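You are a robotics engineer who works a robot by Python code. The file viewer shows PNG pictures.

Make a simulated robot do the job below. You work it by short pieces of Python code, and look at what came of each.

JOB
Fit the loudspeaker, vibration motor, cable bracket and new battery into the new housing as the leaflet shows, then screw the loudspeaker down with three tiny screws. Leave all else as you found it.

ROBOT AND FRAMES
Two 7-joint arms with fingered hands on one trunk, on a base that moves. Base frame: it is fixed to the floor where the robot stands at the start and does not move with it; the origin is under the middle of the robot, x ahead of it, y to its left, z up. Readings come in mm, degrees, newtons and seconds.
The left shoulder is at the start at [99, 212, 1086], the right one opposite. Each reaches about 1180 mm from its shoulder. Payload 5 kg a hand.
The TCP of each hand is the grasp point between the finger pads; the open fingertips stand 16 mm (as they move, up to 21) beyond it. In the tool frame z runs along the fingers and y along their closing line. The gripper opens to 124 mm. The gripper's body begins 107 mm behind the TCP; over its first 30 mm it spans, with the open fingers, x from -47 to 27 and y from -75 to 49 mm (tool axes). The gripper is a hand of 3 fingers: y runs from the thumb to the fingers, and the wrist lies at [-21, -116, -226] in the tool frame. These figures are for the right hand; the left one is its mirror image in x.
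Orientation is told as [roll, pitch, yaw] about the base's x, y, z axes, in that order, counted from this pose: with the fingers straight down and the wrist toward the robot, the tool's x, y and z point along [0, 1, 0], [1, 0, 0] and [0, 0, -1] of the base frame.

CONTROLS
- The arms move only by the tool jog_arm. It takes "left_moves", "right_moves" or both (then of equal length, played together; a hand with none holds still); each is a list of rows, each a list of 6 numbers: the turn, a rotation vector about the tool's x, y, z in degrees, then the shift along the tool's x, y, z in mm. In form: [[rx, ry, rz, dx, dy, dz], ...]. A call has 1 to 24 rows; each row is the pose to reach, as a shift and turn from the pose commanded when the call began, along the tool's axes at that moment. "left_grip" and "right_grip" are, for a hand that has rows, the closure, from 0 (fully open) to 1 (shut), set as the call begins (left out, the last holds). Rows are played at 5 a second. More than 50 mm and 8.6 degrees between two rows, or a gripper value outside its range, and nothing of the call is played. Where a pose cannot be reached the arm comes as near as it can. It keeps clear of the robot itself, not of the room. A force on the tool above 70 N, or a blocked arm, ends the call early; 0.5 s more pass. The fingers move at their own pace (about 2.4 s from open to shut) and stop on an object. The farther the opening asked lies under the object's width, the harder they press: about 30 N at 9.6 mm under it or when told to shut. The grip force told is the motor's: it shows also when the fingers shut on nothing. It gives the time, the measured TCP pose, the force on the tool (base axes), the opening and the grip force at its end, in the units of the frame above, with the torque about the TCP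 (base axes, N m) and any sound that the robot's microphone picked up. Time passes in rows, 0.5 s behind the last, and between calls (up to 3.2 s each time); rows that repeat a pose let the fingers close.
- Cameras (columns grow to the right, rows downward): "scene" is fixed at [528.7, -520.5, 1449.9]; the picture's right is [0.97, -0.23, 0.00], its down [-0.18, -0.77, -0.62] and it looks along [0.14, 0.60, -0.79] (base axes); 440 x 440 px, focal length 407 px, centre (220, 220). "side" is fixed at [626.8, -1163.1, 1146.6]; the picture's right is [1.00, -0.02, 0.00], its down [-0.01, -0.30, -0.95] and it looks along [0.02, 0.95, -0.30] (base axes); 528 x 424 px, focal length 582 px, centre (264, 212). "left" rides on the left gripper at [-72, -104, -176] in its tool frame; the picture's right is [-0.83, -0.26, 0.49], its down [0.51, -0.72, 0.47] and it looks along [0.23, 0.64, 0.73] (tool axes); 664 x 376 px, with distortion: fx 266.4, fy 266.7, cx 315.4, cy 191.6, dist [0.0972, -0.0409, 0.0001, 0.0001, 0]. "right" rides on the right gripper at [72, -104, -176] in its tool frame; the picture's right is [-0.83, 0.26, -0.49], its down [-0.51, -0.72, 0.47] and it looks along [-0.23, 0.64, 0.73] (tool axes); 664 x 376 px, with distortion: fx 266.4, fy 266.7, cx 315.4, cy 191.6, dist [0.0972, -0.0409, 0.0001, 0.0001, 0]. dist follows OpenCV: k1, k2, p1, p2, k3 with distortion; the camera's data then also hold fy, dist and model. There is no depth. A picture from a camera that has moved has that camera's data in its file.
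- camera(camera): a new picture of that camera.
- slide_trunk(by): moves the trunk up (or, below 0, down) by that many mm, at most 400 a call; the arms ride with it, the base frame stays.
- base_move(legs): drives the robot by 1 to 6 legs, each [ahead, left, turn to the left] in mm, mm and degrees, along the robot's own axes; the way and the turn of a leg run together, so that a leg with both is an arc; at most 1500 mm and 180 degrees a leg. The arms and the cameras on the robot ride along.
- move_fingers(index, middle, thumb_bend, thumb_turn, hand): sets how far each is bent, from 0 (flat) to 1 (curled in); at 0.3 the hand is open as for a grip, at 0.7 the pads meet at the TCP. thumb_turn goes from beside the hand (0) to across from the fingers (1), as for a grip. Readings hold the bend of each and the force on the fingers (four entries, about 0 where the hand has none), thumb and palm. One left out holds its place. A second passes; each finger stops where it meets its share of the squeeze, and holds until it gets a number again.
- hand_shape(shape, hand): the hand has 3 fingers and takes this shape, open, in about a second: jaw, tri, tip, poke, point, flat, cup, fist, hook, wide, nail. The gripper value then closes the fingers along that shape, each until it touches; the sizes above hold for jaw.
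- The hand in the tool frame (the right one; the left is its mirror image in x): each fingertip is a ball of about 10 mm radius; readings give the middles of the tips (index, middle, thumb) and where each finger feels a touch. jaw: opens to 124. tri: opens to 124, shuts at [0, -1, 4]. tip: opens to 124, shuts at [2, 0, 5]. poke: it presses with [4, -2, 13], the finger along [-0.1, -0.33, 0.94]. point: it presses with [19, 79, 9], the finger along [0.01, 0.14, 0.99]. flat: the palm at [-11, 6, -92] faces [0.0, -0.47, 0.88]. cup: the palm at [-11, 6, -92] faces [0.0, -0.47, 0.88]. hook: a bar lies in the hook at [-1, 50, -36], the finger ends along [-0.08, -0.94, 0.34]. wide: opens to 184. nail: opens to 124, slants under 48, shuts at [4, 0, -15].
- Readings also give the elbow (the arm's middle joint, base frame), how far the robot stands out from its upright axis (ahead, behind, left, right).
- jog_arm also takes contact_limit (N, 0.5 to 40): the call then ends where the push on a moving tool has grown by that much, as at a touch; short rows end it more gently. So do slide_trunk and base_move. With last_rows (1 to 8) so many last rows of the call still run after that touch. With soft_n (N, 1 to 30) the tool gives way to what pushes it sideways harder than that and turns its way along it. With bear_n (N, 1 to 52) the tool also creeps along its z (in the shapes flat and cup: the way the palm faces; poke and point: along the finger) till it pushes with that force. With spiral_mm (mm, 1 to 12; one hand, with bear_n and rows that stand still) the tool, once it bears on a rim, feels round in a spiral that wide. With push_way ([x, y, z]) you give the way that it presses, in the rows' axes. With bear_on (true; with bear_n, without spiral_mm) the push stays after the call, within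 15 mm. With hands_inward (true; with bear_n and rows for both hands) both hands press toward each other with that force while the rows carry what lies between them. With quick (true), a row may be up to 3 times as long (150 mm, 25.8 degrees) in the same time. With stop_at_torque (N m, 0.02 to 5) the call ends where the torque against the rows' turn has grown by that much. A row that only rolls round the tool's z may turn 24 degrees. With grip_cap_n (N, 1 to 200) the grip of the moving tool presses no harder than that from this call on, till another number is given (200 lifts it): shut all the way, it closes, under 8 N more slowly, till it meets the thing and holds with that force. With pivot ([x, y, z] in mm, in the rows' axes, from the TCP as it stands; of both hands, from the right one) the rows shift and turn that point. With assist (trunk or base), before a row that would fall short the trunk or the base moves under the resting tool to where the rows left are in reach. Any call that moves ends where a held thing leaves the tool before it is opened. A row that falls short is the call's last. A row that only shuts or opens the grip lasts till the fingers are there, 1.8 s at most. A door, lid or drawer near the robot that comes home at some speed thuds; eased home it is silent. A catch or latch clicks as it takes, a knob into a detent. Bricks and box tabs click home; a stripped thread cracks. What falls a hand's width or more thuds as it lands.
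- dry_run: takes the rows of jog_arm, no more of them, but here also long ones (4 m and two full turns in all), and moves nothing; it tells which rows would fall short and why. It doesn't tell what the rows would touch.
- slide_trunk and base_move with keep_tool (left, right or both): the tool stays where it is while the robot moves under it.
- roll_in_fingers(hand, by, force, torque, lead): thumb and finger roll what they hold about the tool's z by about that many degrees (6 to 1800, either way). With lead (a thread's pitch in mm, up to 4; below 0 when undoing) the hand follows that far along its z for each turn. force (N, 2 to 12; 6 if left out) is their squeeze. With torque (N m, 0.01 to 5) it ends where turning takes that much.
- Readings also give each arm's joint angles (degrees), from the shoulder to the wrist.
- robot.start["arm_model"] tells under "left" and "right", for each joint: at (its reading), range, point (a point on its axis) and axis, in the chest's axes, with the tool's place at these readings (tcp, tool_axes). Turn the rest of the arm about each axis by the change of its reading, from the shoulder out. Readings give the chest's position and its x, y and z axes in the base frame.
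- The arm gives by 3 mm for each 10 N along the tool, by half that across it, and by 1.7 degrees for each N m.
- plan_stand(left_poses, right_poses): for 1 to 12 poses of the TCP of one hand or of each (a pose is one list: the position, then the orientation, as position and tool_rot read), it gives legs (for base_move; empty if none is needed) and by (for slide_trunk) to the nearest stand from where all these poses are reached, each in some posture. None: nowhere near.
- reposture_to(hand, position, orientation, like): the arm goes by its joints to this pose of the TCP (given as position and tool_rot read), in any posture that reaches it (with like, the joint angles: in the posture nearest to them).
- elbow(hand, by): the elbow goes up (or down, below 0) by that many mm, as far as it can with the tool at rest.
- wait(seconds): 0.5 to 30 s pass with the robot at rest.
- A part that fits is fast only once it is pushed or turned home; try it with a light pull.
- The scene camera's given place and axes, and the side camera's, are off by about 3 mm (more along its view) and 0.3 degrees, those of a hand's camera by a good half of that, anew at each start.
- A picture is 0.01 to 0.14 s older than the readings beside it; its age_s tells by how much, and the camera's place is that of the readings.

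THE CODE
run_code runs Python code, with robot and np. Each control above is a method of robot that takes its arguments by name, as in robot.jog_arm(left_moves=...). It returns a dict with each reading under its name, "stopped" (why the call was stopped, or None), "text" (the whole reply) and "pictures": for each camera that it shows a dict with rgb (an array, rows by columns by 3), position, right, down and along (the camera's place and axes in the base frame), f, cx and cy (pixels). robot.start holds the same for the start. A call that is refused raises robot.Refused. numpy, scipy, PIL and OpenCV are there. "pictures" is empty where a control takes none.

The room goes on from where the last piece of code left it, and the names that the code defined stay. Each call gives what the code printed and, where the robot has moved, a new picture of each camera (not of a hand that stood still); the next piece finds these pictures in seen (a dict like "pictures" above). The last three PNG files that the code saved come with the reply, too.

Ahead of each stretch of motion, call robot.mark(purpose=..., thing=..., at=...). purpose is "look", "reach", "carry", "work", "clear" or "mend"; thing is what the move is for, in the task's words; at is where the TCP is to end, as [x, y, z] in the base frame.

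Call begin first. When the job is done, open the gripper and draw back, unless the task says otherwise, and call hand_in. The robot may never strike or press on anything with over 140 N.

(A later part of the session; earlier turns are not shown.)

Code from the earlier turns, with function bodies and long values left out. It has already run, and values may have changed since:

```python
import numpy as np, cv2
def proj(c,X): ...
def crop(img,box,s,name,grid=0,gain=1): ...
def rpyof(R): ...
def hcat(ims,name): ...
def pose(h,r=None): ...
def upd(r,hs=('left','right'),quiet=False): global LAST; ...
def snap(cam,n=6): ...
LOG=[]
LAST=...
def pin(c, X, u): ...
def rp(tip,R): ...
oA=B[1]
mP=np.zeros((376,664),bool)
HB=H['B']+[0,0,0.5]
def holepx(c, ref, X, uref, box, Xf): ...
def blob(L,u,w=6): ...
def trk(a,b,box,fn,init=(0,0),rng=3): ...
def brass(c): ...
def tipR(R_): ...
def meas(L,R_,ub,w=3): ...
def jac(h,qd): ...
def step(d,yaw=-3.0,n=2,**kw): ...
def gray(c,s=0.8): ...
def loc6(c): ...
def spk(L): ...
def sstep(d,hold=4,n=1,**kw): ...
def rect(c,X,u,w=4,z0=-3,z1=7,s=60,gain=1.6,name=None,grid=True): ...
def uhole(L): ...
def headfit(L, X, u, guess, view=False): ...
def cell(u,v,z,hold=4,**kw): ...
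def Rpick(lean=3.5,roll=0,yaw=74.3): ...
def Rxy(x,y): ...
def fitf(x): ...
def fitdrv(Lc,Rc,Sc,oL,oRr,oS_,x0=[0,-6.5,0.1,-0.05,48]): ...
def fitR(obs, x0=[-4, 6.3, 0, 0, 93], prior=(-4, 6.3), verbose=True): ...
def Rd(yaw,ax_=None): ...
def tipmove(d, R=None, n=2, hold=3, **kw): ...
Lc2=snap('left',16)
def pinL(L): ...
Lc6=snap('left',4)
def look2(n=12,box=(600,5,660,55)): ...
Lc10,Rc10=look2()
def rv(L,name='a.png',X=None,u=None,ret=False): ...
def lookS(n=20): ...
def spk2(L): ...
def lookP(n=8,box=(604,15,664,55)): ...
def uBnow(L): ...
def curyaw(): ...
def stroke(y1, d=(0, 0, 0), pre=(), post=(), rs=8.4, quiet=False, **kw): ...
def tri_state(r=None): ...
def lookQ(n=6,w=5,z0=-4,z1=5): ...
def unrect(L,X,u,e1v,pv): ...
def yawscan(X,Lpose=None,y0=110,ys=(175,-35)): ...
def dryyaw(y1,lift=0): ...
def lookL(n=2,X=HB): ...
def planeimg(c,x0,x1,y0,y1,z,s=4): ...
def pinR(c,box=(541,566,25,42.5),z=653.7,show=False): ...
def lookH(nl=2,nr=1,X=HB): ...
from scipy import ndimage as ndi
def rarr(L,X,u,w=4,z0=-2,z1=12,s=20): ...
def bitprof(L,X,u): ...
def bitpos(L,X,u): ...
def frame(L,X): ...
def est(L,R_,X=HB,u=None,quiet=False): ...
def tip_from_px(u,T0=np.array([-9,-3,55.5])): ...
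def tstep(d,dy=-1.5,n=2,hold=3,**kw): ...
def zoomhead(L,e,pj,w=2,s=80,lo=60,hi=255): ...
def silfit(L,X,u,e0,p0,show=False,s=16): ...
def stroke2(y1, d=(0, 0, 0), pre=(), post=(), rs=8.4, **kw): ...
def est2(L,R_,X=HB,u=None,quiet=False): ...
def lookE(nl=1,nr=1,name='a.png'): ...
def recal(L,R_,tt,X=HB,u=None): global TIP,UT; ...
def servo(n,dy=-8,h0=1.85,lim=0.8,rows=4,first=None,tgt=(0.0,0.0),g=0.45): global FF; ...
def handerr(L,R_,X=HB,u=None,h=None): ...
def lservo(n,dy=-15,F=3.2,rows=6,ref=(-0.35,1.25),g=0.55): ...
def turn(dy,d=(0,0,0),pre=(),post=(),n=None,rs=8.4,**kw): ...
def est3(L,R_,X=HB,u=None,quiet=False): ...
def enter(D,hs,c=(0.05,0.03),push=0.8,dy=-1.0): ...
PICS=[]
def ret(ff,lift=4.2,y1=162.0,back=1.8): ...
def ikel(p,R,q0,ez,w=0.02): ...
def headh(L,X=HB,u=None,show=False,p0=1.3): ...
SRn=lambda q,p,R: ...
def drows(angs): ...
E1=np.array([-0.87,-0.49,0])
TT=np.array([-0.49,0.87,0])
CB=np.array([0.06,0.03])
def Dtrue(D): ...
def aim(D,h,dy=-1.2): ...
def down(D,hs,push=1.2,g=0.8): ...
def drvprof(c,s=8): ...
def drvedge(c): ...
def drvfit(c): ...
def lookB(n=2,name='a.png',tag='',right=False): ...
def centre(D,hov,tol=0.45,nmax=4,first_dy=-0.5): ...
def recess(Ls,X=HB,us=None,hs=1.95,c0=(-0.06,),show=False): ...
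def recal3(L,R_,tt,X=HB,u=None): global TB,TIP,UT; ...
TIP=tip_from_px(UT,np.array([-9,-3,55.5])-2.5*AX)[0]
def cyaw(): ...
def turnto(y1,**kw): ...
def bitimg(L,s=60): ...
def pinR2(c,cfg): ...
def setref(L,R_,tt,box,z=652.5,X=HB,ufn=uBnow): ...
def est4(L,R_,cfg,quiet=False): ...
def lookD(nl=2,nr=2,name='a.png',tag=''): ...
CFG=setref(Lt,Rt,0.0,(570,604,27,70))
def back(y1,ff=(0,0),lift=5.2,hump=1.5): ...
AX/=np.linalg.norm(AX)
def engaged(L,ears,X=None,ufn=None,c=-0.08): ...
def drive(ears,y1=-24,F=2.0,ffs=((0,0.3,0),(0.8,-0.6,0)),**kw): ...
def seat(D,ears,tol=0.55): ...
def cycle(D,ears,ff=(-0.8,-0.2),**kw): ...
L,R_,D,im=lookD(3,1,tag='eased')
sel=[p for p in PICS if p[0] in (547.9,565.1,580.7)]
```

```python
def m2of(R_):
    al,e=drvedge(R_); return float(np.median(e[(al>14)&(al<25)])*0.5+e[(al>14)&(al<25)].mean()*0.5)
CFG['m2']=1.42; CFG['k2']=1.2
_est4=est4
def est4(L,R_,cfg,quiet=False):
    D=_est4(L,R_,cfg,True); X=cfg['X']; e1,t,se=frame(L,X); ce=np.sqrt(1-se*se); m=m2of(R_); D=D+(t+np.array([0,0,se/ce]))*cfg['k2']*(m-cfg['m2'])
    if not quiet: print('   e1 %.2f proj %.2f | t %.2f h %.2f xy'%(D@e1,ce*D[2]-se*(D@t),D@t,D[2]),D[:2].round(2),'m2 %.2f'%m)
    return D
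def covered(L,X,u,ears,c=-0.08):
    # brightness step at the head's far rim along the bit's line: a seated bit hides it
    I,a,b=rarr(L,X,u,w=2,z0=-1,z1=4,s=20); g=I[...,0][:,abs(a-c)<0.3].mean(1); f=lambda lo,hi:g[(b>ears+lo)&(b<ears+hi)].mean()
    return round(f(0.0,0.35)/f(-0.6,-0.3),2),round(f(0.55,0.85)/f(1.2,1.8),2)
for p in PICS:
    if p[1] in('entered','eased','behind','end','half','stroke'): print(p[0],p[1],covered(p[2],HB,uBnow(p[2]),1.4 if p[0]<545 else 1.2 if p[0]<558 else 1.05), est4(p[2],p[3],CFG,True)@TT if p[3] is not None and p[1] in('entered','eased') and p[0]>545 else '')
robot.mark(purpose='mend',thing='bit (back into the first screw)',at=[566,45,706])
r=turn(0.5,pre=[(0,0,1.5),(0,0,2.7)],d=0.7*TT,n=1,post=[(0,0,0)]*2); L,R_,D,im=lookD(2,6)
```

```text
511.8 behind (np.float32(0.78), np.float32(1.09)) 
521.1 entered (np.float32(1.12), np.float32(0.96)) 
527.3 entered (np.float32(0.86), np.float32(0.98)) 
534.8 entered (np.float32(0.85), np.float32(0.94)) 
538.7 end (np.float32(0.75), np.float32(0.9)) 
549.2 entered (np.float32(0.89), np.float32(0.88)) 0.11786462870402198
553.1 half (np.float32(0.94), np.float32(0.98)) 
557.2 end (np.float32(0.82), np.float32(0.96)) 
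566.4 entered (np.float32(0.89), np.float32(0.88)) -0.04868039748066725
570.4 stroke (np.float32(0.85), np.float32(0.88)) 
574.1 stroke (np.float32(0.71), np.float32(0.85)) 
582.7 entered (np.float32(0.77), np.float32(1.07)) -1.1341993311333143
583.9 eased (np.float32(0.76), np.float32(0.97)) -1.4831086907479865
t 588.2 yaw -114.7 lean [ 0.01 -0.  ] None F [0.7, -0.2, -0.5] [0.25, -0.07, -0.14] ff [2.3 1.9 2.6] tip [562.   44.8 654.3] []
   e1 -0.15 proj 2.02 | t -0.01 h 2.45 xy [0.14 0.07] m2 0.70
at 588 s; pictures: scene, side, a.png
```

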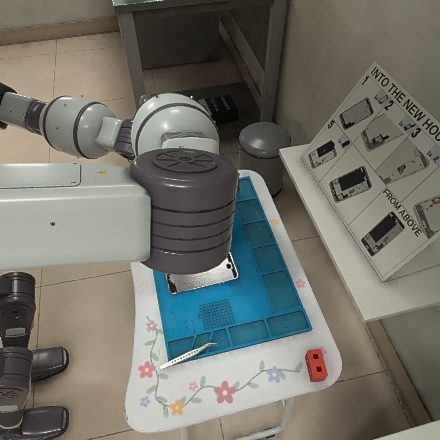

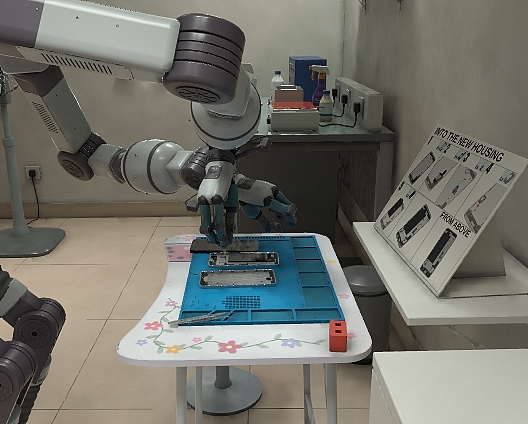

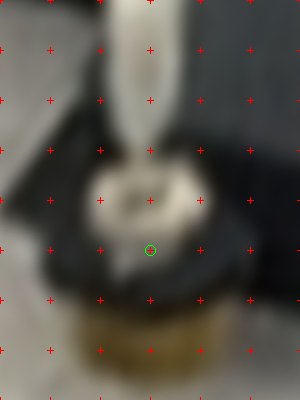

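```python
robot.mark(purpose='work',thing='first screw (drive it home)',at=[566,45,704])
def lookD(nl=2,nr=5,name='a.png',tag=''):
    L=snap('left',nl); R_=snap('right',nr); D=est4(L,R_,CFG); im=rect(L,CFG['X'],CFG['ufn'](L),w=3,z0=-3,z1=5,s=40,gain=1.9,name=name); PICS.append((LAST['t'],tag,L,R_,D,LAST.get('right_mean force'))); return L,R_,D,im
def centre(D,hov,tol=0.45,nmax=4,first_dy=-0.4):
    ims=[]; ers=[]
    for k in range(nmax):
        er=D[:2]-CB
        if np.hypot(*er)<tol+0.04*k and D[2]<hov+1.3: break
        g=0.95 if (np.hypot(*er)>1.2 and k==0) else 0.75; dz=hov-D[2]
        r=turn(first_dy,pre=[(0,0,dz*0.8)] if dz>0.7 else [],d=(-g*er[0],-g*er[1],dz*(0.2 if dz>0.7 else 0.6)),n=1 if abs(dz)<2 else 2,post=[(0,0,0)]*2)
        L,R_,D,im=lookD(2,5,name=None); ims.append(im)
    return D,ims,np.hypot(*(D[:2]-CB))<tol+0.04*nmax
def seat(D,ears,tol=0.5):
    hs=(ears-0.25)/0.82; D,ims,ok=centre(D,hs+2.2,tol=tol)
    if not ok: hcat(ims,'a.png'); return False,D
    r=down(D,hs,push=0.7,g=0.4); L,R_,D,im=lookD(2,3,name=None,tag='entered'); ims.append(im); hcat(ims,'a.png'); t=frame(L,CFG['X'])[1]
    return engaged(L,ears) and LAST['right_mean force'][2]>0.2 and abs((D[:2]-CB)@t[:2])<0.65,D
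def cycle(D,ears,ff=(-0.8,-0.2),**kw):
    ok,D=seat(D,ears); print('seated',ok,round(cyaw(),1))
    if not ok: return False,D
    ok=drive(ears,**kw); print('driven',ok)
    if not ok: return False,D
    r=back(cyaw()+271.0,ff=ff,lift=5.3); L,R_,D,im=lookD(4,6,name='c.png'); print('HEIGHT',headh(L,CFG['X'],CFG['ufn'](L),p0=ears-0.1)); tri_state(); return True,D
ok,D=cycle(D,0.97)
```

```text
t 589.5 yaw -114.8 lean [ 0.01 -0.  ] None F [-0.1, 0.9, 1.5] [0.08, 0.51, 1.3] ff [2.4 2.  2.7] tip [560.5  45.1 653. ] []
   e1 -0.10 proj 0.57 | t 0.10 h 0.76 xy [0.03 0.14] m2 0.95
seated True 245.2
t 593.5 yaw 110.3 lean [-0.01 -0.01] None F [-0.4, -0.1, 1.0] None ff [2.2 1.7 2.3] tip [561.   45.9 650.5] []
    [ 1.09  0.96 -2.65  3.74  3.62] [-0.03  0.87  0.03] [0.02, 0.0, -0.02] [[2.9, 13.5, 4.8], [-15.9, 5.4, 1.2]]
t 597.3 yaw -24.1 lean [0.01 0.04] None F [-0.1, -1.0, 2.3] None ff [2.5 2.2 2.8] tip [562.3  44.1 648.9] []
    [ 1.08  0.88 -2.66  3.74  3.54] [-0.08  0.67  0.04] [-0.01, 0.03, 0.0] [[2.9, 13.5, 4.8], [-15.9, 5.4, 1.2]]
driven True
BACK t 602.3 yaw 247.2 lean [ 0.01 -0.01] None ff [2.3 1.8 2.5] tip [560.2  44.  654.1] elbow [552.4, -225.0, 1096.7] []
   e1 2.33 proj 2.62 | t 0.20 h 3.33 xy [-2.12 -0.99] m2 0.91
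HEIGHT [ 1.73  0.92 -2.68  4.41  3.6 ]
centre [-3.4  2.2] gaps im,mt,ti [104. 124. 131.] ff [2.3 1.8 2.5] normal [-0.15 -0.08  0.98]
at 602 s; pictures: scene, side, a.png, b.png, c.png
```

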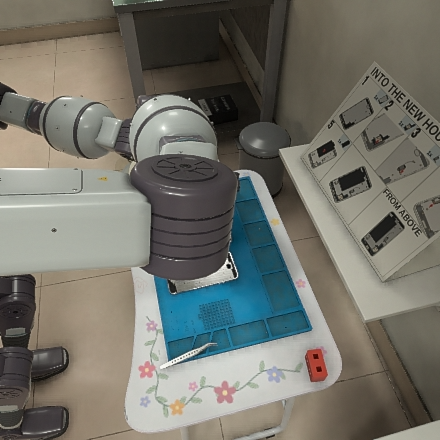

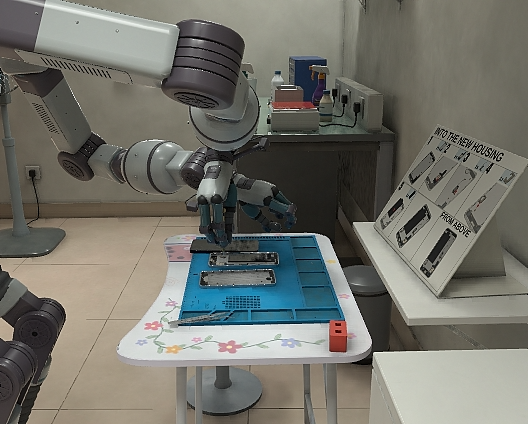

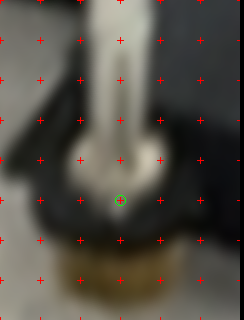

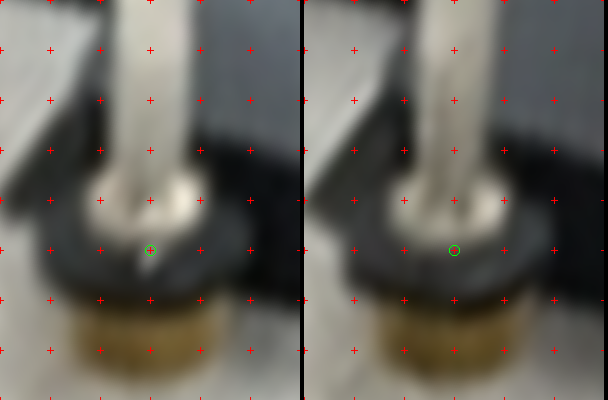

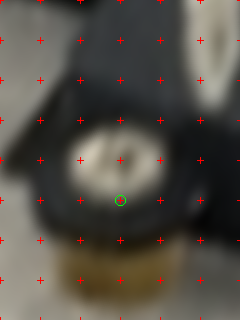

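```python
for l in LOG:
    if l['t'] in (538.7,553.1,557.2,570.4,574.1,593.5,597.3,602.3): print(l['t'],l['right_joint angles'],l['right_elbow'],l['right_tool_rot'],[x for x in l['text'].split('\n') if 'short' in x or 'crept' in x or 'went' in x or 'bear' in x] if 'text' in l else '')
print(rpyof(Rd(-24)).round(1),rpyof(Rd(246)).round(1))
```

```text
538.7 [67.9, 24.1, -75.1, 121.6, 2.0, -106.7, 101.0] [360.3, -375.4, 838.7] [8.7, -2.4, -25.1] []
553.1 [96.3, 32.7, -91.0, 98.2, 104.9, -59.6, -53.7] [462.9, -439.8, 1017.3] [9.4, -2.0, 110.8] []
557.2 [63.0, 23.8, -70.0, 122.1, -1.5, -104.9, 96.0] [328.7, -374.1, 814.0] [9.7, -2.2, -24.3] []
570.4 [95.0, 32.8, -89.3, 98.8, 102.5, -60.5, -51.7] [461.5, -439.9, 1009.5] [9.4, -1.1, 110.2] []
574.1 [63.2, 24.1, -69.5, 122.1, 0.4, -104.6, 95.8] [332.9, -376.7, 817.7] [9.4, -0.9, -24.0] []
593.5 [94.5, 32.4, -88.7, 98.2, 102.6, -61.4, -51.8] [463.7, -438.4, 1006.0] [10.1, -1.0, 110.2] []
597.3 [61.2, 24.5, -68.1, 122.8, -1.1, -103.1, 95.6] [319.0, -379.0, 811.7] [11.2, -1.0, -24.3] []
602.3 [110.9, 5.6, -112.4, 95.3, 87.2, -107.0, -150.4] [552.4, -225.0, 1096.7] [9.7, -2.1, -112.9] []
[  9.1  -1.4 -24.1] [   9.1   -1.4 -114.1]
at 602 s; pictures: none, as the robot has not moved
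```

```python
def turn(dy,d=(0,0,0),pre=(),post=(),n=None,rs=8.4,**kw):
    p,R0_=pose('right'); n=n or max(int(np.ceil(abs(dy)/rs)),1); rows=[]; base=np.zeros(3); d=np.array(d,float); up=-AX
    for s_ in pre: base=np.array(s_,float); rows.append(np.r_[0,0,0,R0_.T@base])
    for k in range(1,n+1): rows.append(np.r_[up*dy*k/n,R0_.T@(base+d*k/n)])
    for s_ in post: rows.append(np.r_[up*dy,R0_.T@(base+d+np.array(s_,float))])
    if 'bear_n' in kw: kw['push_way']=[float(x) for x in -up]
    r=robot.jog_arm(right_moves=[[float(x) for x in w] for w in rows],pivot=[float(x) for x in TIP],**kw); upd(r,('right',),quiet=True)
    p,R=pose('right'); print('t',r['t'],'yaw %.1f'%cyaw(),'lean',(R@AX)[:2].round(2),r['stopped'],'F',r.get('right_mean force') or r['right_wrist_force'],'ff',np.array(r['right_finger forces'])[[0,1,4]],'tip',(p+R@TIP).round(1),[l for l in r['text'].split('\n') if 'sound' in l or 'heard' in l or 'short' in l]); return r
ok,D=cycle(D,0.88,ff=(-0.2,0.3))
```

```text
t 603.0 yaw 247.0 lean [ 0.01 -0.02] None F [0.18, 0.1, -0.76] ff [2.3 1.7 2.5] tip [562.2  45.7 653.8] []
   e1 -0.54 proj 2.92 | t 0.52 h 3.92 xy [0.2  0.72] m2 1.07
t 603.7 yaw 246.4 lean [ 0.01 -0.01] None F [-0.23, -0.04, -0.2] ff [2.4 1.8 2.5] tip [562.7  45.  653.5] []
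   e1 -0.94 proj 3.37 | t -0.63 h 3.66 xy [ 1.13 -0.08] m2 0.93
t 604.4 yaw 246.0 lean [ 0.01 -0.01] None F [-0.55, 0.12, 0.13] ff [2.3 1.9 2.5] tip [561.6  44.4 654.9] []
   e1 -0.20 proj 2.77 | t 0.15 h 3.48 xy [0.1  0.23] m2 0.88
t 605.7 yaw 246.0 lean [ 0.01 -0.01] None F [-0.14, -0.17, 2.37] ff [2.3 2.  2.5] tip [561.   44.3 652. ] []
   e1 -0.10 proj 0.57 | t -0.08 h 0.64 xy [ 0.12 -0.02] m2 1.10
seated True 246.0
t 609.9 yaw 111.0 lean [ 0.01 -0.01] None F [-0.1, -0.6, 0.9] ff [2.5 2.2 2.9] tip [562.3  44.  651.2] []
    [ 1.04  0.82 -2.64  3.68  3.46] [-0.07  0.57  0.02] [0.01, 0.0, 0.0] [[2.9, 13.5, 4.8], [-15.9, 5.4, 1.2]]
t 613.7 yaw -24.2 lean [ 0.01 -0.  ] None F [0.5, 0.1, 2.8] ff [2.6 2.1 2.9] tip [563.6  44.8 649.7] []
    [ 1.32  0.74 -2.63  3.96  3.38] [-0.07  0.57 -0.02] [-0.01, 0.0, 0.02] [[2.9, 13.5, 4.8], [-15.9, 5.4, 1.2]]
driven True
BACK t 618.9 yaw 246.9 lean [-0.   -0.01] None ff [2.3 1.8 2.6] tip [560.8  44.2 653.7] elbow [551.7, -219.7, 1106.6] []
   e1 0.20 proj 2.92 | t -0.31 h 3.34 xy [-0.02 -0.37] m2 1.28
HEIGHT [ 1.51  0.74 -2.72  4.23  3.46]
centre [-3.4  2. ] gaps im,mt,ti [104. 125. 131.] ff [2.3 1.8 2.6] normal [-0.15 -0.08  0.98]
at 619 s; pictures: scene, side, a.png, b.png, c.png
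```

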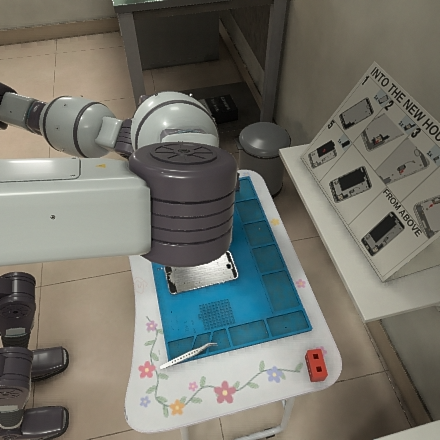

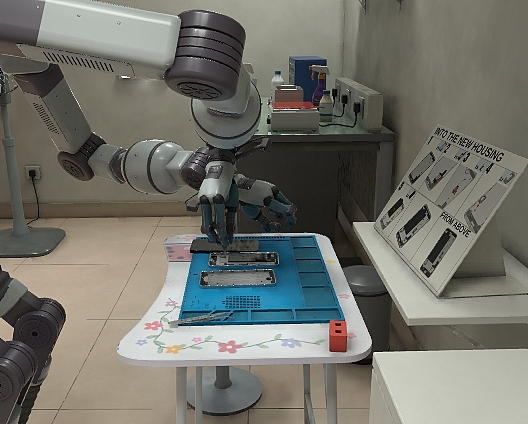

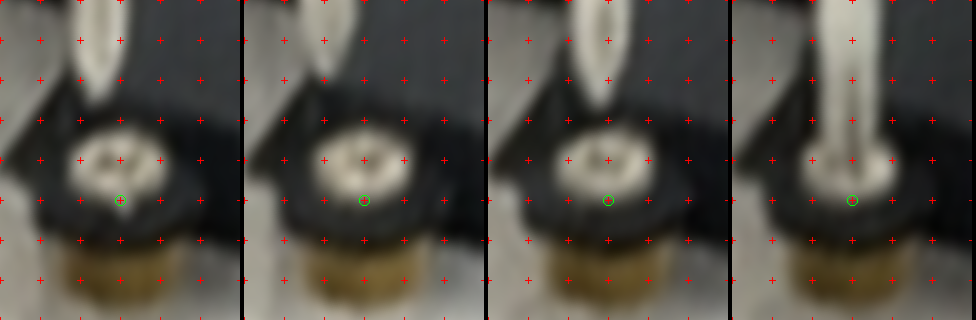

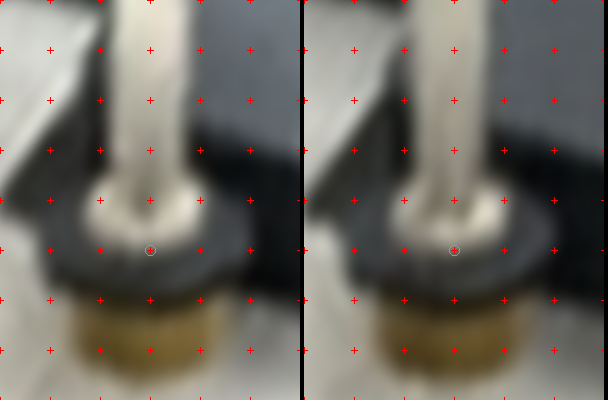

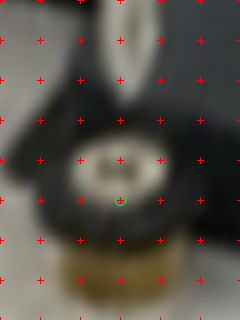

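```python
def gapof(L,X,u,c,p0):
    I,a,b=rarr(L,X,u,w=6,z0=-4,z1=4,s=20); g=ndi.gaussian_filter(I[...,0],1.0)
    def edge(prof,lo,hi,sg):
        gr=sg*np.gradient(prof)*((b>lo)&(b<hi)); k=gr.argmax(); w=np.clip(gr-0.5*gr[k],0,None)*(abs(b-b[k])<0.5); return (w*b).sum()/w.sum()
    pr=g[:,abs(a-c)<0.4].mean(1); top=edge(pr,p0+0.2,p0+1.4,1); bot=edge(pr,p0-1.4,p0-0.3,-1); rb=edge(pr,p0-2.8,p0-1.3,1); return np.round([top,bot,rb,(top+bot)/2-rb],2)
ims=[]
for L_,c,p0 in ((Lc6,1.9,-0.3),(Lc2,1.85,-0.3),(Lc10,1.9,-0.3),(PICS[-1][2],-0.08,0.75)):
    print(gapof(L_,HB,uBnow(L_),c,p0)); ims.append(rect(L_,HB+c*E1,proj(pin(L_,HB,uBnow(L_)),HB+c*E1),w=3,z0=-4,z1=3,s=60,gain=2.0))
hcat(ims,'d.png')
ok,D=cycle(D,0.74,ff=(-0.2,0.3),stop_at_torque=0.025)
hcat(ims,'d.png')
```

```text
[ 0.58 -1.03 -2.43  2.2 ]
[ 0.59 -1.04 -2.37  2.14]
[ 0.53 -1.06 -2.51  2.24]
[ 1.5  -0.1  -1.41  2.12]
t 620.4 yaw 246.7 lean [-0.   -0.01] None F [-0.25, 0.26, 1.6] ff [2.4 1.8 2.6] tip [561.7  43.4 651. ] []
   e1 -0.46 proj 0.92 | t -0.08 h 1.06 xy [0.44 0.16] m2 1.21
seated False 246.7
at 620 s; pictures: scene, side, a.png, d.png
```

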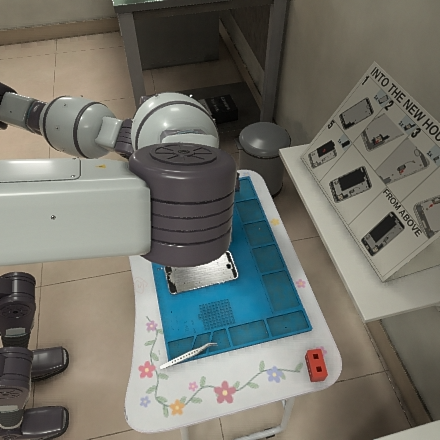

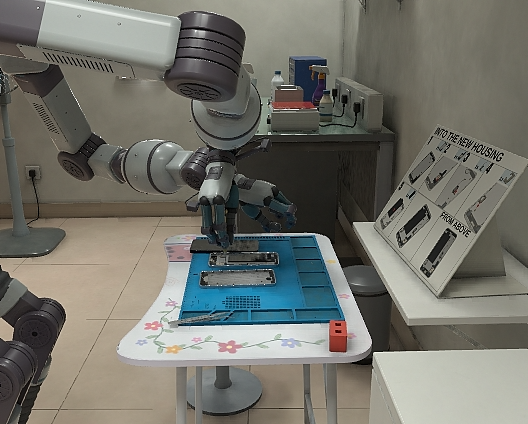

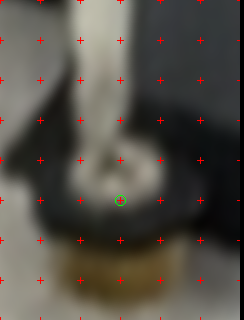

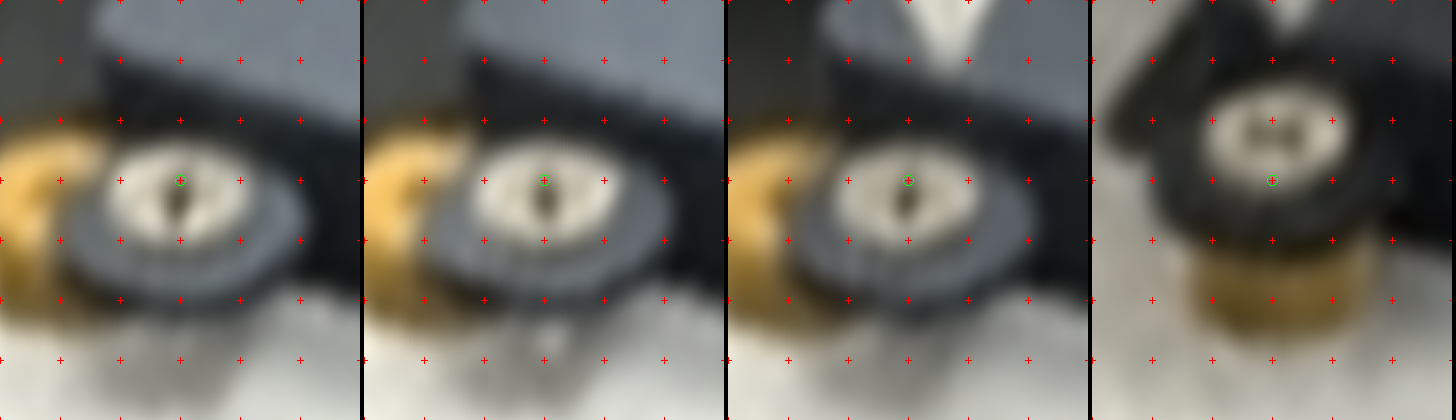

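```python
def nudge(D,ears):
    er=D[:2]-CB; r=turn(-4,d=(-er[0],-er[1],-0.25),n=2,post=[(0,0,0)]*2); L,R_,D,im=lookD(2,3,tag='nudged'); t=frame(L,CFG['X'])[1]
    return engaged(L,ears) and abs((D[:2]-CB)@t[:2])<0.65,D
ok,D=nudge(D,0.74); print(ok)
```

```text
t 621.3 yaw 243.2 lean [-0.   -0.01] None F [-0.15, -0.31, 2.86] ff [2.4 1.8 2.7] tip [561.4  43.9 650.9] []
   e1 -0.47 proj 0.77 | t -0.15 h 0.83 xy [0.48 0.1 ] m2 0.75
False
at 621 s; pictures: scene, right, side, a.png
```

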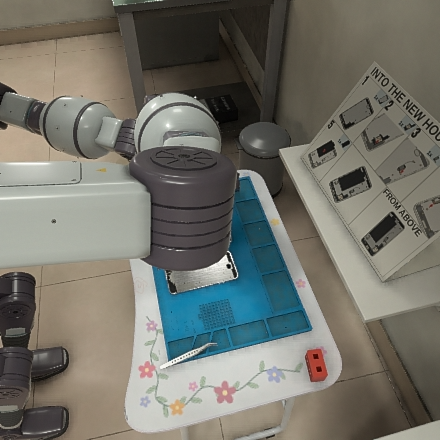

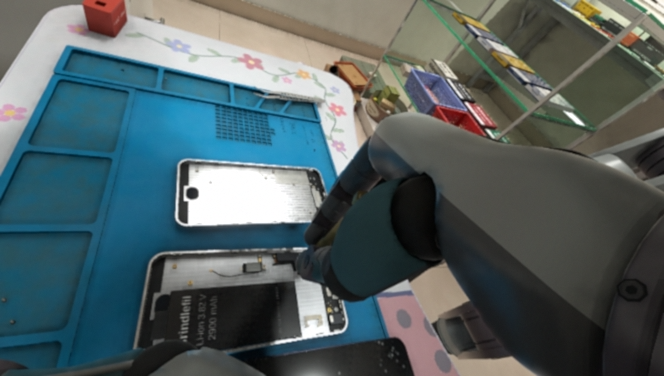

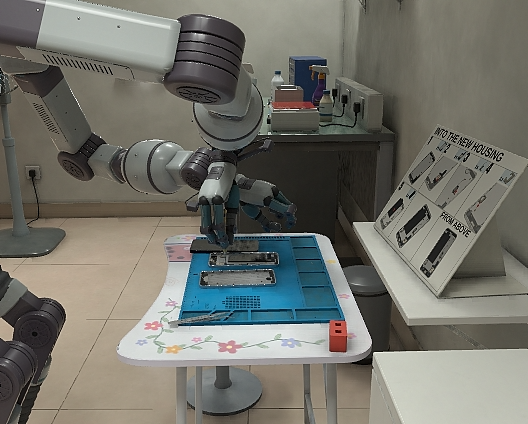

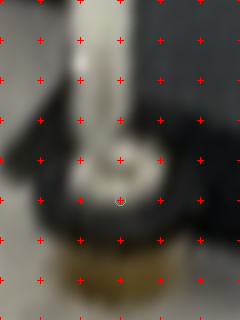

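```python
L=snap('left',10); hcat([rect(q,HB,uBnow(q),w=2,z0=-1,z1=4,s=110,gain=2.4) for q in (L,PICS[-2][2],[p for p in PICS if p[0]==605.7][0][2])],'a.png'); print(LAST['t'])
```

```text
621.3
at 621 s; pictures: a.png
```

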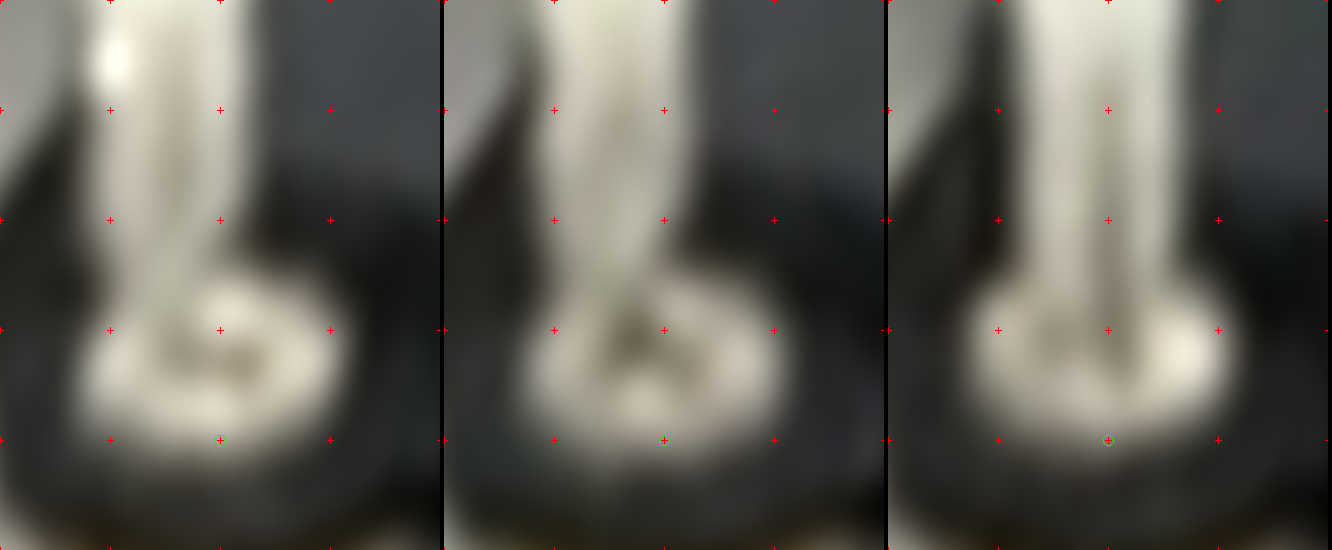

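```python
robot.mark(purpose='mend',thing='bit (back into the first screw)',at=[566,45,705])
def retry(D,lift=2.6,dy=0.0):
    er=D[:2]-CB; r=turn(dy,pre=[(0,0,lift*0.7)],d=(-0.8*er[0],-0.8*er[1],lift*0.3),n=1,post=[(0,0,0)]*2); L,R_,D,im=lookD(2,5); return D
D=retry(D,dy=3.2)
robot.mark(purpose='work',thing='first screw (drive it home)',at=[566,45,703])
ok,D=cycle(D,0.74,ff=(-0.2,0.3),stop_at_torque=0.025)
```

```text
t 622.2 yaw 246.4 lean [-0.   -0.01] None F [0.47, -0.31, -0.32] ff [2.2 1.8 2.6] tip [560.3  43.4 653.9] []
   e1 1.27 proj 1.77 | t 0.12 h 2.24 xy [-1.16 -0.53] m2 1.21
t 622.9 yaw 245.9 lean [-0.   -0.01] None F [0.21, 0.3, -0.55] ff [2.3 1.8 2.7] tip [563.   44.8 653. ] []
   e1 -1.18 proj 1.67 | t 0.30 h 2.24 xy [0.87 0.85] m2 1.34
t 623.6 yaw 245.4 lean [-0.   -0.01] None F [0.01, 0.1, -0.38] ff [2.3 1.8 2.6] tip [562.5  42.9 653.4] []
   e1 -0.48 proj 3.12 | t -0.34 h 3.56 xy [ 0.59 -0.06] m2 1.32
t 624.9 yaw 245.5 lean [-0.   -0.01] None F [0.0, 0.19, 1.55] ff [2.4 2.  2.8] tip [561.  45. 650.] []
   e1 -1.14 proj 0.47 | t -0.76 h 0.04 xy [ 1.36 -0.09] m2 0.28
seated False 245.5
at 625 s; pictures: scene, side, a.png
```

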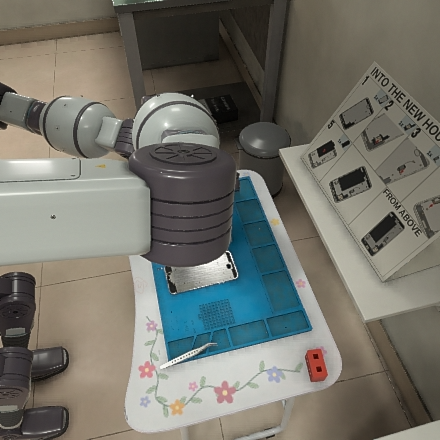

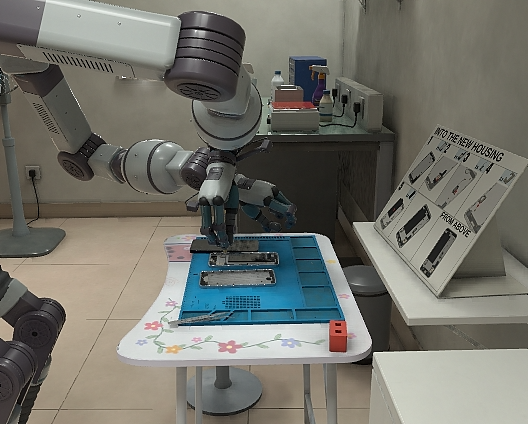

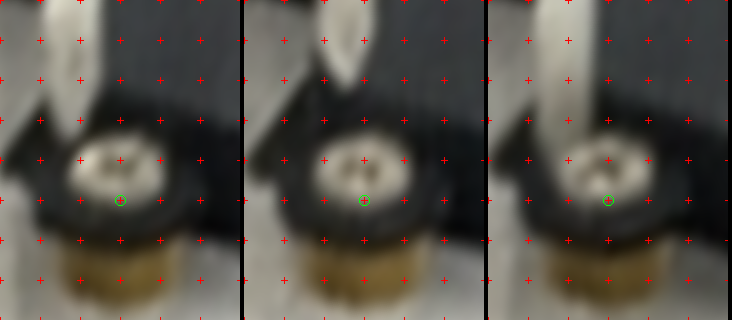

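```python
def seat2(D,ears,tol=0.42,ntry=4,loaded=False):
    # keeps a mean of (seen - commanded), so single jumps of the arm do not lead the aim astray
    hs=(ears-0.25)/0.82; hov=hs+2.2; cum=np.zeros(3); obs=[]; ims=[]; X=CFG['X']; sg=-1
    for tr in range(ntry):
        if loaded:
            d=np.r_[-0.5*(D[:2]-CB) if not obs else CB-(np.mean(obs,0)+cum)[:2],0]; lift=hov-max(D[2],hs)+0.45*max(LAST['right_mean force'][2]+0.25,0)+0.2
            r=turn(0.3,pre=[(0,0,lift*0.75)],d=d+[0,0,lift*0.25],n=1,post=[(0,0,0)]*2); cum+=d+[0,0,lift]; L,R_,D,im=lookD(2,5,name=None); ims.append(im)
        for k in range(6):
            obs.append(D-cum); w=0.7**np.arange(len(obs))[::-1]; m=np.average(obs,0,w)+cum
            if np.hypot(*(D[:2]-CB))<tol+0.03*k and np.hypot(*(m[:2]-CB))<0.55 and hs+1.0<D[2]<hov+1.2: break
            d=np.r_[CB-m[:2],(hov-m[2])*0.8]; sg=-1 if cyaw()>CFG['yaw']-0.6 else 1
            r=turn(0.35*sg,pre=[(0,0,d[2])] if d[2]>0.7 else [],d=(d[0],d[1],0 if d[2]>0.7 else d[2]),n=1 if abs(d[2])<2 else 2,post=[(0,0,0)]*2); cum+=d; L,R_,D,im=lookD(2,5,name=None); ims.append(im)
        gap=D[2]-hs; r=turn(0,pre=[(0,0,-gap*0.5)],d=(0,0,-gap*0.5-0.6),n=1,post=[(0,0,0)]*3); cum[2]-=gap+0.6
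        L,R_,D,im=lookD(2,3,name=None,tag='entered'); ims.append(im); e1,t,se=frame(L,X); er=D[:2]-CB
        ok=abs(er@e1[:2])<0.22 and abs(er@t[:2])<0.55 and D[2]<hs+0.75
        if ok: break
        loaded=True
    hcat(ims[-6:],'a.png'); return ok,D
def cycle(D,ears,ff=(-0.2,0.3),loaded=False,goback=True,**kw):
    ok,D=seat2(D,ears,loaded=loaded); print('seated',ok,round(cyaw(),1))
    if not ok: return False,D
    ok=drive(ears,**kw); print('driven',ok)
    if not ok or LAST['stopped'] or not goback: return False,D
    CFG['yaw']=cyaw()+270; r=back(CFG['yaw']+0.5,ff=ff,lift=5.3); L,R_,D,im=lookD(4,6,name='c.png'); print('HEIGHT',headh(L,CFG['X'],CFG['ufn'](L),p0=ears-0.1)); tri_state(); return True,D
CFG['yaw']=245.8
ok,D=cycle(D,0.74,loaded=True,stop_at_torque=0.025)
```

```text
t 625.8 yaw 245.9 lean [-0.   -0.01] None F [-0.38, -0.39, -0.38] ff [2.3 2.  2.7] tip [561.3  45.5 651.8] []
   e1 0.23 proj 2.12 | t 0.26 h 2.76 xy [-0.33  0.11] m2 1.16
t 626.9 yaw 245.8 lean [-0.   -0.01] None F [-0.07, 0.12, 1.49] ff [2.5 2.  2.8] tip [561.1  43.9 650.6] []
   e1 -0.05 proj 0.42 | t 0.26 h 0.69 xy [-0.09  0.25] m2 1.24
seated True 245.8
t 630.7 yaw 110.8 lean [-0.01 -0.01] None F [0.9, 0.3, -0.1] ff [2.5 2.3 2.6] tip [560.5  43.1 650. ] []
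code338:5: RuntimeWarning: invalid value encountered in scalar divide
  gr=sg*np.gradient(prof)*((bb>lo)&(bb<hi)); k=gr.argmax(); w=np.clip(gr-0.5*gr[k],0,None)*(abs(bb-bb[k])<0.5); return (w*bb).sum()/w.sum()
    [  nan  0.72 -2.66   nan  3.38] [-0.04  0.47  0.03] [0.05, -0.01, 0.01] [[2.9, 13.5, 4.8], [-15.7, 5.1, 1.0]]
t 634.6 yaw -24.1 lean [ 0.   -0.01] None F [0.1, 0.0, 2.7] ff [2.5 2.2 3. ] tip [563.1  44.9 650.8] []
    [ 0.88  0.66 -2.59  3.47  3.25] [-0.11  0.32 -0.01] [0.01, -0.01, -0.01] [[2.9, 13.5, 4.8], [-15.7, 5.1, 1.0]]
driven True
BACK t 640.0 yaw 246.5 lean [-0.01 -0.01] None ff [2.4 1.7 2.5] tip [562.4  44.8 653.7] elbow [553.4, -219.7, 1106.9] []
   e1 0.12 proj 2.62 | t -0.46 h 2.87 xy [ 0.12 -0.46] m2 0.83
HEIGHT [ 1.39  0.56 -2.75  4.15  3.31]
centre [-3.5  2.3] gaps im,mt,ti [106. 123. 130.] ff [2.4 1.7 2.5] normal [-0.17 -0.08  0.98]
at 640 s; pictures: scene, right, side, a.png, b.png, c.png
```

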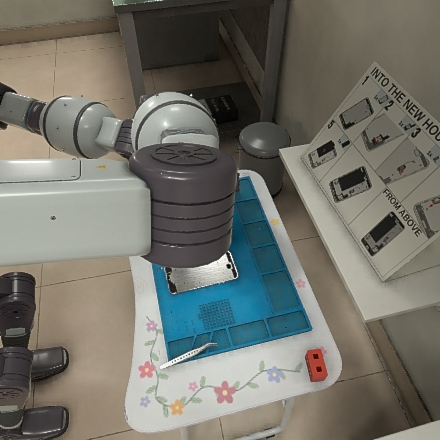

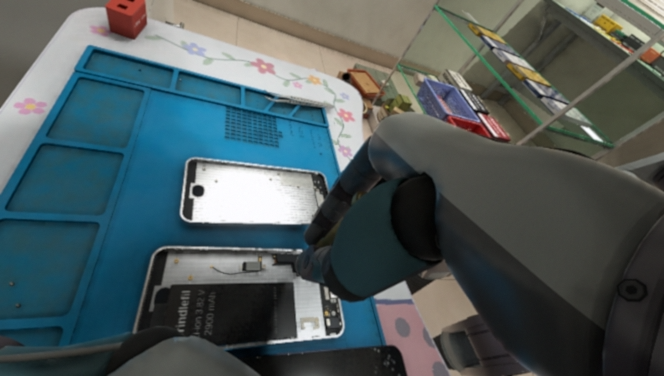

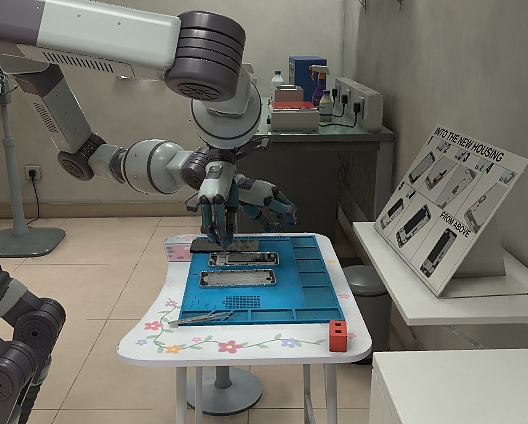

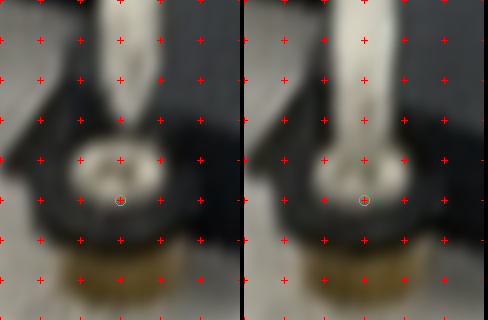

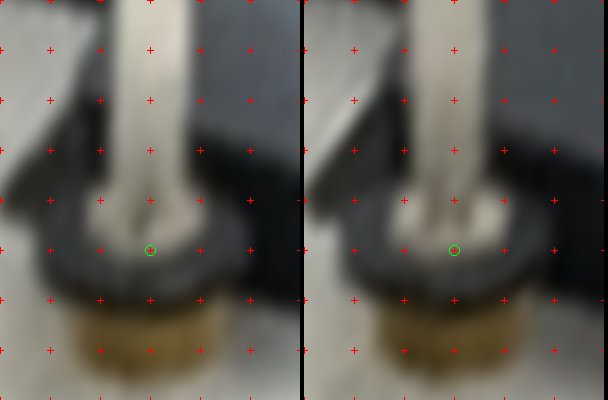

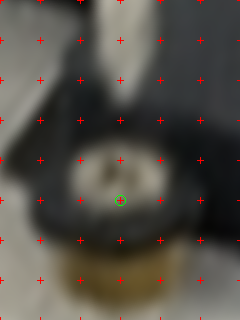

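```python
ok,D=cycle(D,0.58,stop_at_torque=0.02,F=2.8,rs=6.0)
print(LAST['stopped'])
```

```text
t 640.7 yaw 246.4 lean [-0.01 -0.01] None F [-0.09, -0.34, -0.5] ff [2.3 1.7 2.6] tip [562.2  45.2 653.6] []
   e1 -0.15 proj 2.42 | t 0.02 h 2.96 xy [0.12 0.09] m2 0.89
t 641.8 yaw 246.4 lean [-0.01 -0.01] None F [0.1, 0.09, 0.87] ff [2.3 1.8 2.6] tip [561.1  44.9 650.5] []
   e1 -0.03 proj 0.27 | t 0.46 h 0.65 xy [-0.21  0.41] m2 1.40
seated True 246.4
t 647.3 yaw 110.9 lean [-0.01 -0.01] None F [-0.5, 0.4, 3.2] ff [2.6 2.1 3. ] tip [561.   44.4 650.7] []
    [ 0.73  0.6  -2.6   3.32  3.2 ] [-0.14  0.27  0.01] [0.0, 0.0, 0.03] [[2.9, 13.5, 4.8], [-15.7, 5.1, 1.0]]
t 652.8 yaw -24.0 lean [-0.01 -0.01] None F [-0.2, 0.6, 2.5] ff [2.6 2.3 2.7] tip [562.9  44.2 647.1] []
    [ 0.73  0.6  -2.62  3.35  3.22] [-0.12  0.37 -0.02] [0.0, -0.02, 0.02] [[2.9, 13.5, 4.8], [-15.9, 4.6, 1.4]]
driven True
BACK t 657.9 yaw 246.7 lean [-0.01  0.01] None ff [2.3 1.9 2.4] tip [562.3  44.5 651.7] elbow [554.2, -230.2, 1104.1] []
   e1 -0.90 proj 4.37 | t -0.38 h 5.06 xy [0.97 0.12] m2 0.67
HEIGHT [ 1.35  0.57 -2.69  4.04  3.26]
centre [-3.9  2.4] gaps im,mt,ti [111. 115. 134.] ff [2.3 1.9 2.4] normal [-0.15 -0.06  0.99]
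None
at 658 s; pictures: scene, side, a.png, b.png, c.png
```

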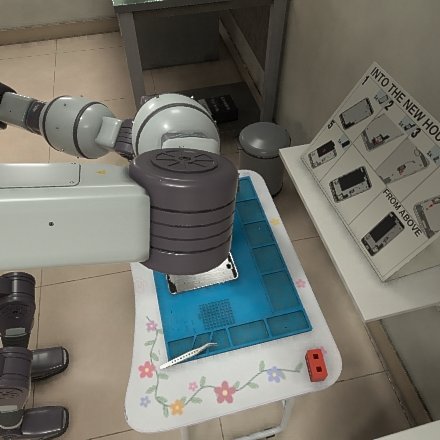

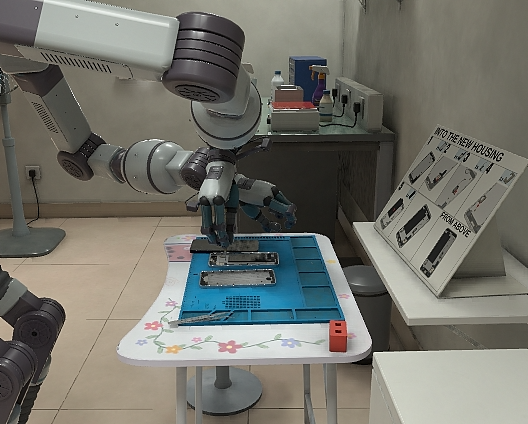

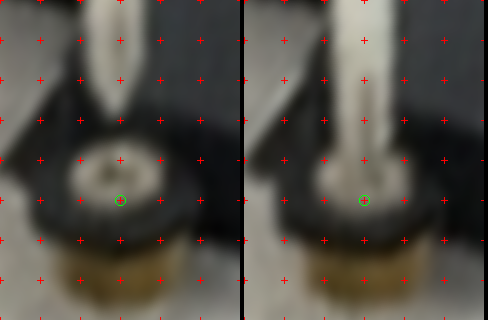

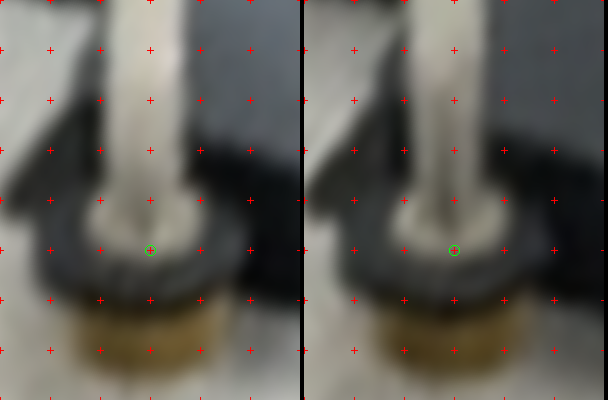

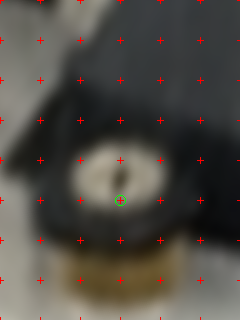

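```python
for l in LOG[-4:]: print(l['t'],[k for k in l if not k.startswith('left') and not k.startswith('right')], l['right_ft_torque'])
print([x for x in LAST['text'].split('\n') if not x.startswith('left') and not x.startswith('right')])
for l in LOG:
    p=np.array(l['right_position'])
    if p[0]>640 and l['t']>100: print(l['t'],p,l['right_tool_rot'],l['right_elbow'],'L',l['left_position'],l['left_tool_rot'])
print({k:(np.round(v,1).tolist() if k!='R' else '') for k,v in oA.items()}); print(mP if np.size(mP)<10 else np.shape(mP))
```

```text
641.8 ['stopped', 'text', 't', 'trunk travel left (down, up)', 'robot x, y, heading', 'stands out', 'chest position', 'chest axes'] [-0.02, 0.0, 0.0]
647.3 ['stopped', 'text', 't', 'trunk travel left (down, up)', 'robot x, y, heading', 'stands out', 'chest position', 'chest axes'] [0.0, 0.0, 0.03]
652.8 ['stopped', 'text', 't', 'trunk travel left (down, up)', 'robot x, y, heading', 'stands out', 'chest position', 'chest axes'] [0.0, -0.02, 0.02]
657.9 ['stopped', 'text', 't', 'trunk travel left (down, up)', 'robot x, y, heading', 'stands out', 'chest position', 'chest axes'] [0.0, -0.03, 0.0]
['t: 657.9', 'trunk travel left (down, up): [-385.0, 179.0]', 'robot x, y, heading: [3.0, -4.3, -0.1]', 'stands out: [736.0, 275.0, 586.0, 303.0]', 'chest position: [63.6, 0.8, 1200.6]', 'chest axes: [[0.8611, 0.0, -0.5084], [0.0001, 1.0, 0.0002], [0.5084, -0.0002, 0.8611]]']
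162.3 [729.9 169.7 769.5] [0.4, -0.2, 50.0] [413.5, -264.7, 850.5] L [757.9, 339.0, 667.0] [37.9, -27.6, 9.1]
163.3 [730.5 158.5 753.2] [0.4, -0.2, 50.0] [409.6, -274.6, 845.9] L [758.1, 339.1, 667.4] [37.9, -27.5, 9.0]
164.1 [731.  159.2 749.5] [0.3, -0.2, 50.0] [409.2, -273.4, 844.7] L [758.1, 339.1, 667.4] [37.9, -27.5, 9.0]
164.9 [732.2 160.1 754.4] [0.3, -0.2, 50.0] [410.4, -271.4, 844.9] L [758.1, 339.1, 667.4] [37.9, -27.5, 9.0]
165.9 [732.  160.8 749.1] [0.3, -0.2, 50.0] [408.7, -269.7, 842.9] L [758.1, 339.1, 667.4] [37.9, -27.5, 9.0]
167.1 [732.  160.7 748.9] [0.3, -0.2, 50.0] [408.7, -269.7, 842.9] L [758.1, 339.1, 667.4] [37.9, -27.5, 9.0]
168.2 [731.1 162.5 748. ] [0.3, -0.2, 50.0] [408.7, -269.7, 842.9] L [758.0, 339.0, 667.5] [37.9, -27.5, 9.0]
169.2 [725.3 163.2 750.2] [0.3, -0.2, 50.0] [404.8, -272.4, 841.1] L [758.0, 339.1, 667.5] [37.9, -27.5, 9.0]
170.6 [720.2 162.4 750.9] [0.3, -0.3, 50.0] [401.2, -274.4, 843.3] L [758.1, 339.0, 667.5] [37.9, -27.5, 9.0]
172.0 [716.3 162.5 749.5] [0.3, -0.2, 50.0] [401.6, -273.8, 838.3] L [758.1, 339.0, 667.4] [37.9, -27.5, 9.0]
173.6 [727.4 162.7 750.6] [0.3, -0.2, 50.0] [406.1, -272.5, 841.2] L [758.1, 339.0, 667.4] [37.9, -27.5, 9.0]
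174.4 [723.2 162.6 750.4] [0.3, -0.2, 50.0] [404.9, -272.1, 839.9] L [758.1, 339.1, 667.4] [37.9, -27.5, 9.0]
175.7 [725.5 163.3 754.9] [0.3, -0.2, 50.0] [405.5, -272.3, 841.8] L [758.1, 339.1, 667.4] [37.9, -27.5, 9.0]
{'p': [757.2, 338.0, 663.9], 'R': '', 'rpy': [37.7, -27.6, 9.2], 'cam': [649.0, 153.7, 700.0], 'res': 0.2, 'az': -173.8, 'el': 31.4, 'u': [586.1, 46.3], 'env': 21.8, 'obs': 29.9, 'q': [40.1, 21.4, -24.8, 98.8, -45.8, -69.9, 40.5], 'elbow': [185.9, 372.2, 750.9], 'cost': 29.3}
(376, 664)
at 658 s; pictures: none, as the robot has not moved
```

```python
sd=snap('side',10); sc=snap('scene',10)
crop(sd['rgb'],(375,115,528,300),6,'a.png',0,1.2); crop(sc['rgb'],(295,55,440,290),5,'b.png',0,1.2)
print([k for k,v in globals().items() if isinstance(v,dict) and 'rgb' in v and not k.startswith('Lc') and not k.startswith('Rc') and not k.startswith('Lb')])
import glob; print(sorted(glob.glob('*.png')))
```

```text
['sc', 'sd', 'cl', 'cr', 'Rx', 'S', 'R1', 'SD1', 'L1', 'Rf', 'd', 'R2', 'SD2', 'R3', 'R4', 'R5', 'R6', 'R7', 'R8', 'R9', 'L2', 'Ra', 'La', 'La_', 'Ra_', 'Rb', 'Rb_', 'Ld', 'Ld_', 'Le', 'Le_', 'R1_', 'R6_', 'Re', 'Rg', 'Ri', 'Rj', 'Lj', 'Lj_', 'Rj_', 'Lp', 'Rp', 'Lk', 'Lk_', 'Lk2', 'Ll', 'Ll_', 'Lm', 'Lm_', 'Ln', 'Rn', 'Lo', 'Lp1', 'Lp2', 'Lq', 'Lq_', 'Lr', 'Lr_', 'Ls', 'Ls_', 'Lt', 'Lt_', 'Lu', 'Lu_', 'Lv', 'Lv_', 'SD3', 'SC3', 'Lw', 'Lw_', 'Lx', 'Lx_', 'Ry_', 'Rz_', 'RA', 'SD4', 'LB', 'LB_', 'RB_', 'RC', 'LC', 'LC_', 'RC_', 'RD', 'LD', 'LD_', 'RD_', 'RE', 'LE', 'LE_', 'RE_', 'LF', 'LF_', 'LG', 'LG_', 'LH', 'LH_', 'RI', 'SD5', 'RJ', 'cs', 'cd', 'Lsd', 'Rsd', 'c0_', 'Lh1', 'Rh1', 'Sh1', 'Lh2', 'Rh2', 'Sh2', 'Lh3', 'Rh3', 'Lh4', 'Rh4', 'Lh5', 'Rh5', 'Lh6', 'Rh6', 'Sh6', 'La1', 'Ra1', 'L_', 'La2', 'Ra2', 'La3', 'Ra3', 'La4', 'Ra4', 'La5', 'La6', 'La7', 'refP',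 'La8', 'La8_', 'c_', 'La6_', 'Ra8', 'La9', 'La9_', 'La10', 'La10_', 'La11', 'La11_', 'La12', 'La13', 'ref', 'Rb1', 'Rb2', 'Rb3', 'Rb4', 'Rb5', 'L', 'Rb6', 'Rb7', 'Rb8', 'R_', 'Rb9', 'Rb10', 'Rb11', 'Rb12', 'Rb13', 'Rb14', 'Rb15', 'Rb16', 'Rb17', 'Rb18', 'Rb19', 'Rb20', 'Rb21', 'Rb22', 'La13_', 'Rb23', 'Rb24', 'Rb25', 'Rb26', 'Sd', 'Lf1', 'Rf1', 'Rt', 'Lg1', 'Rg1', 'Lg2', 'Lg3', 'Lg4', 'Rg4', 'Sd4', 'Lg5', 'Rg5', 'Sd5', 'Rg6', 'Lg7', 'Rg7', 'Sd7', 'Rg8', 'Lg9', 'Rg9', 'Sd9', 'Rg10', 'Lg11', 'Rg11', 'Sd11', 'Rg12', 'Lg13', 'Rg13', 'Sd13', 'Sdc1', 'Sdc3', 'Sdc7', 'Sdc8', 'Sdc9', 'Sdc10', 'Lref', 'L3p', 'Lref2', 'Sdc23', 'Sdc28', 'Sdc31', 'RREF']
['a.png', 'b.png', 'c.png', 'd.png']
at 658 s; pictures: a.png, b.png
```

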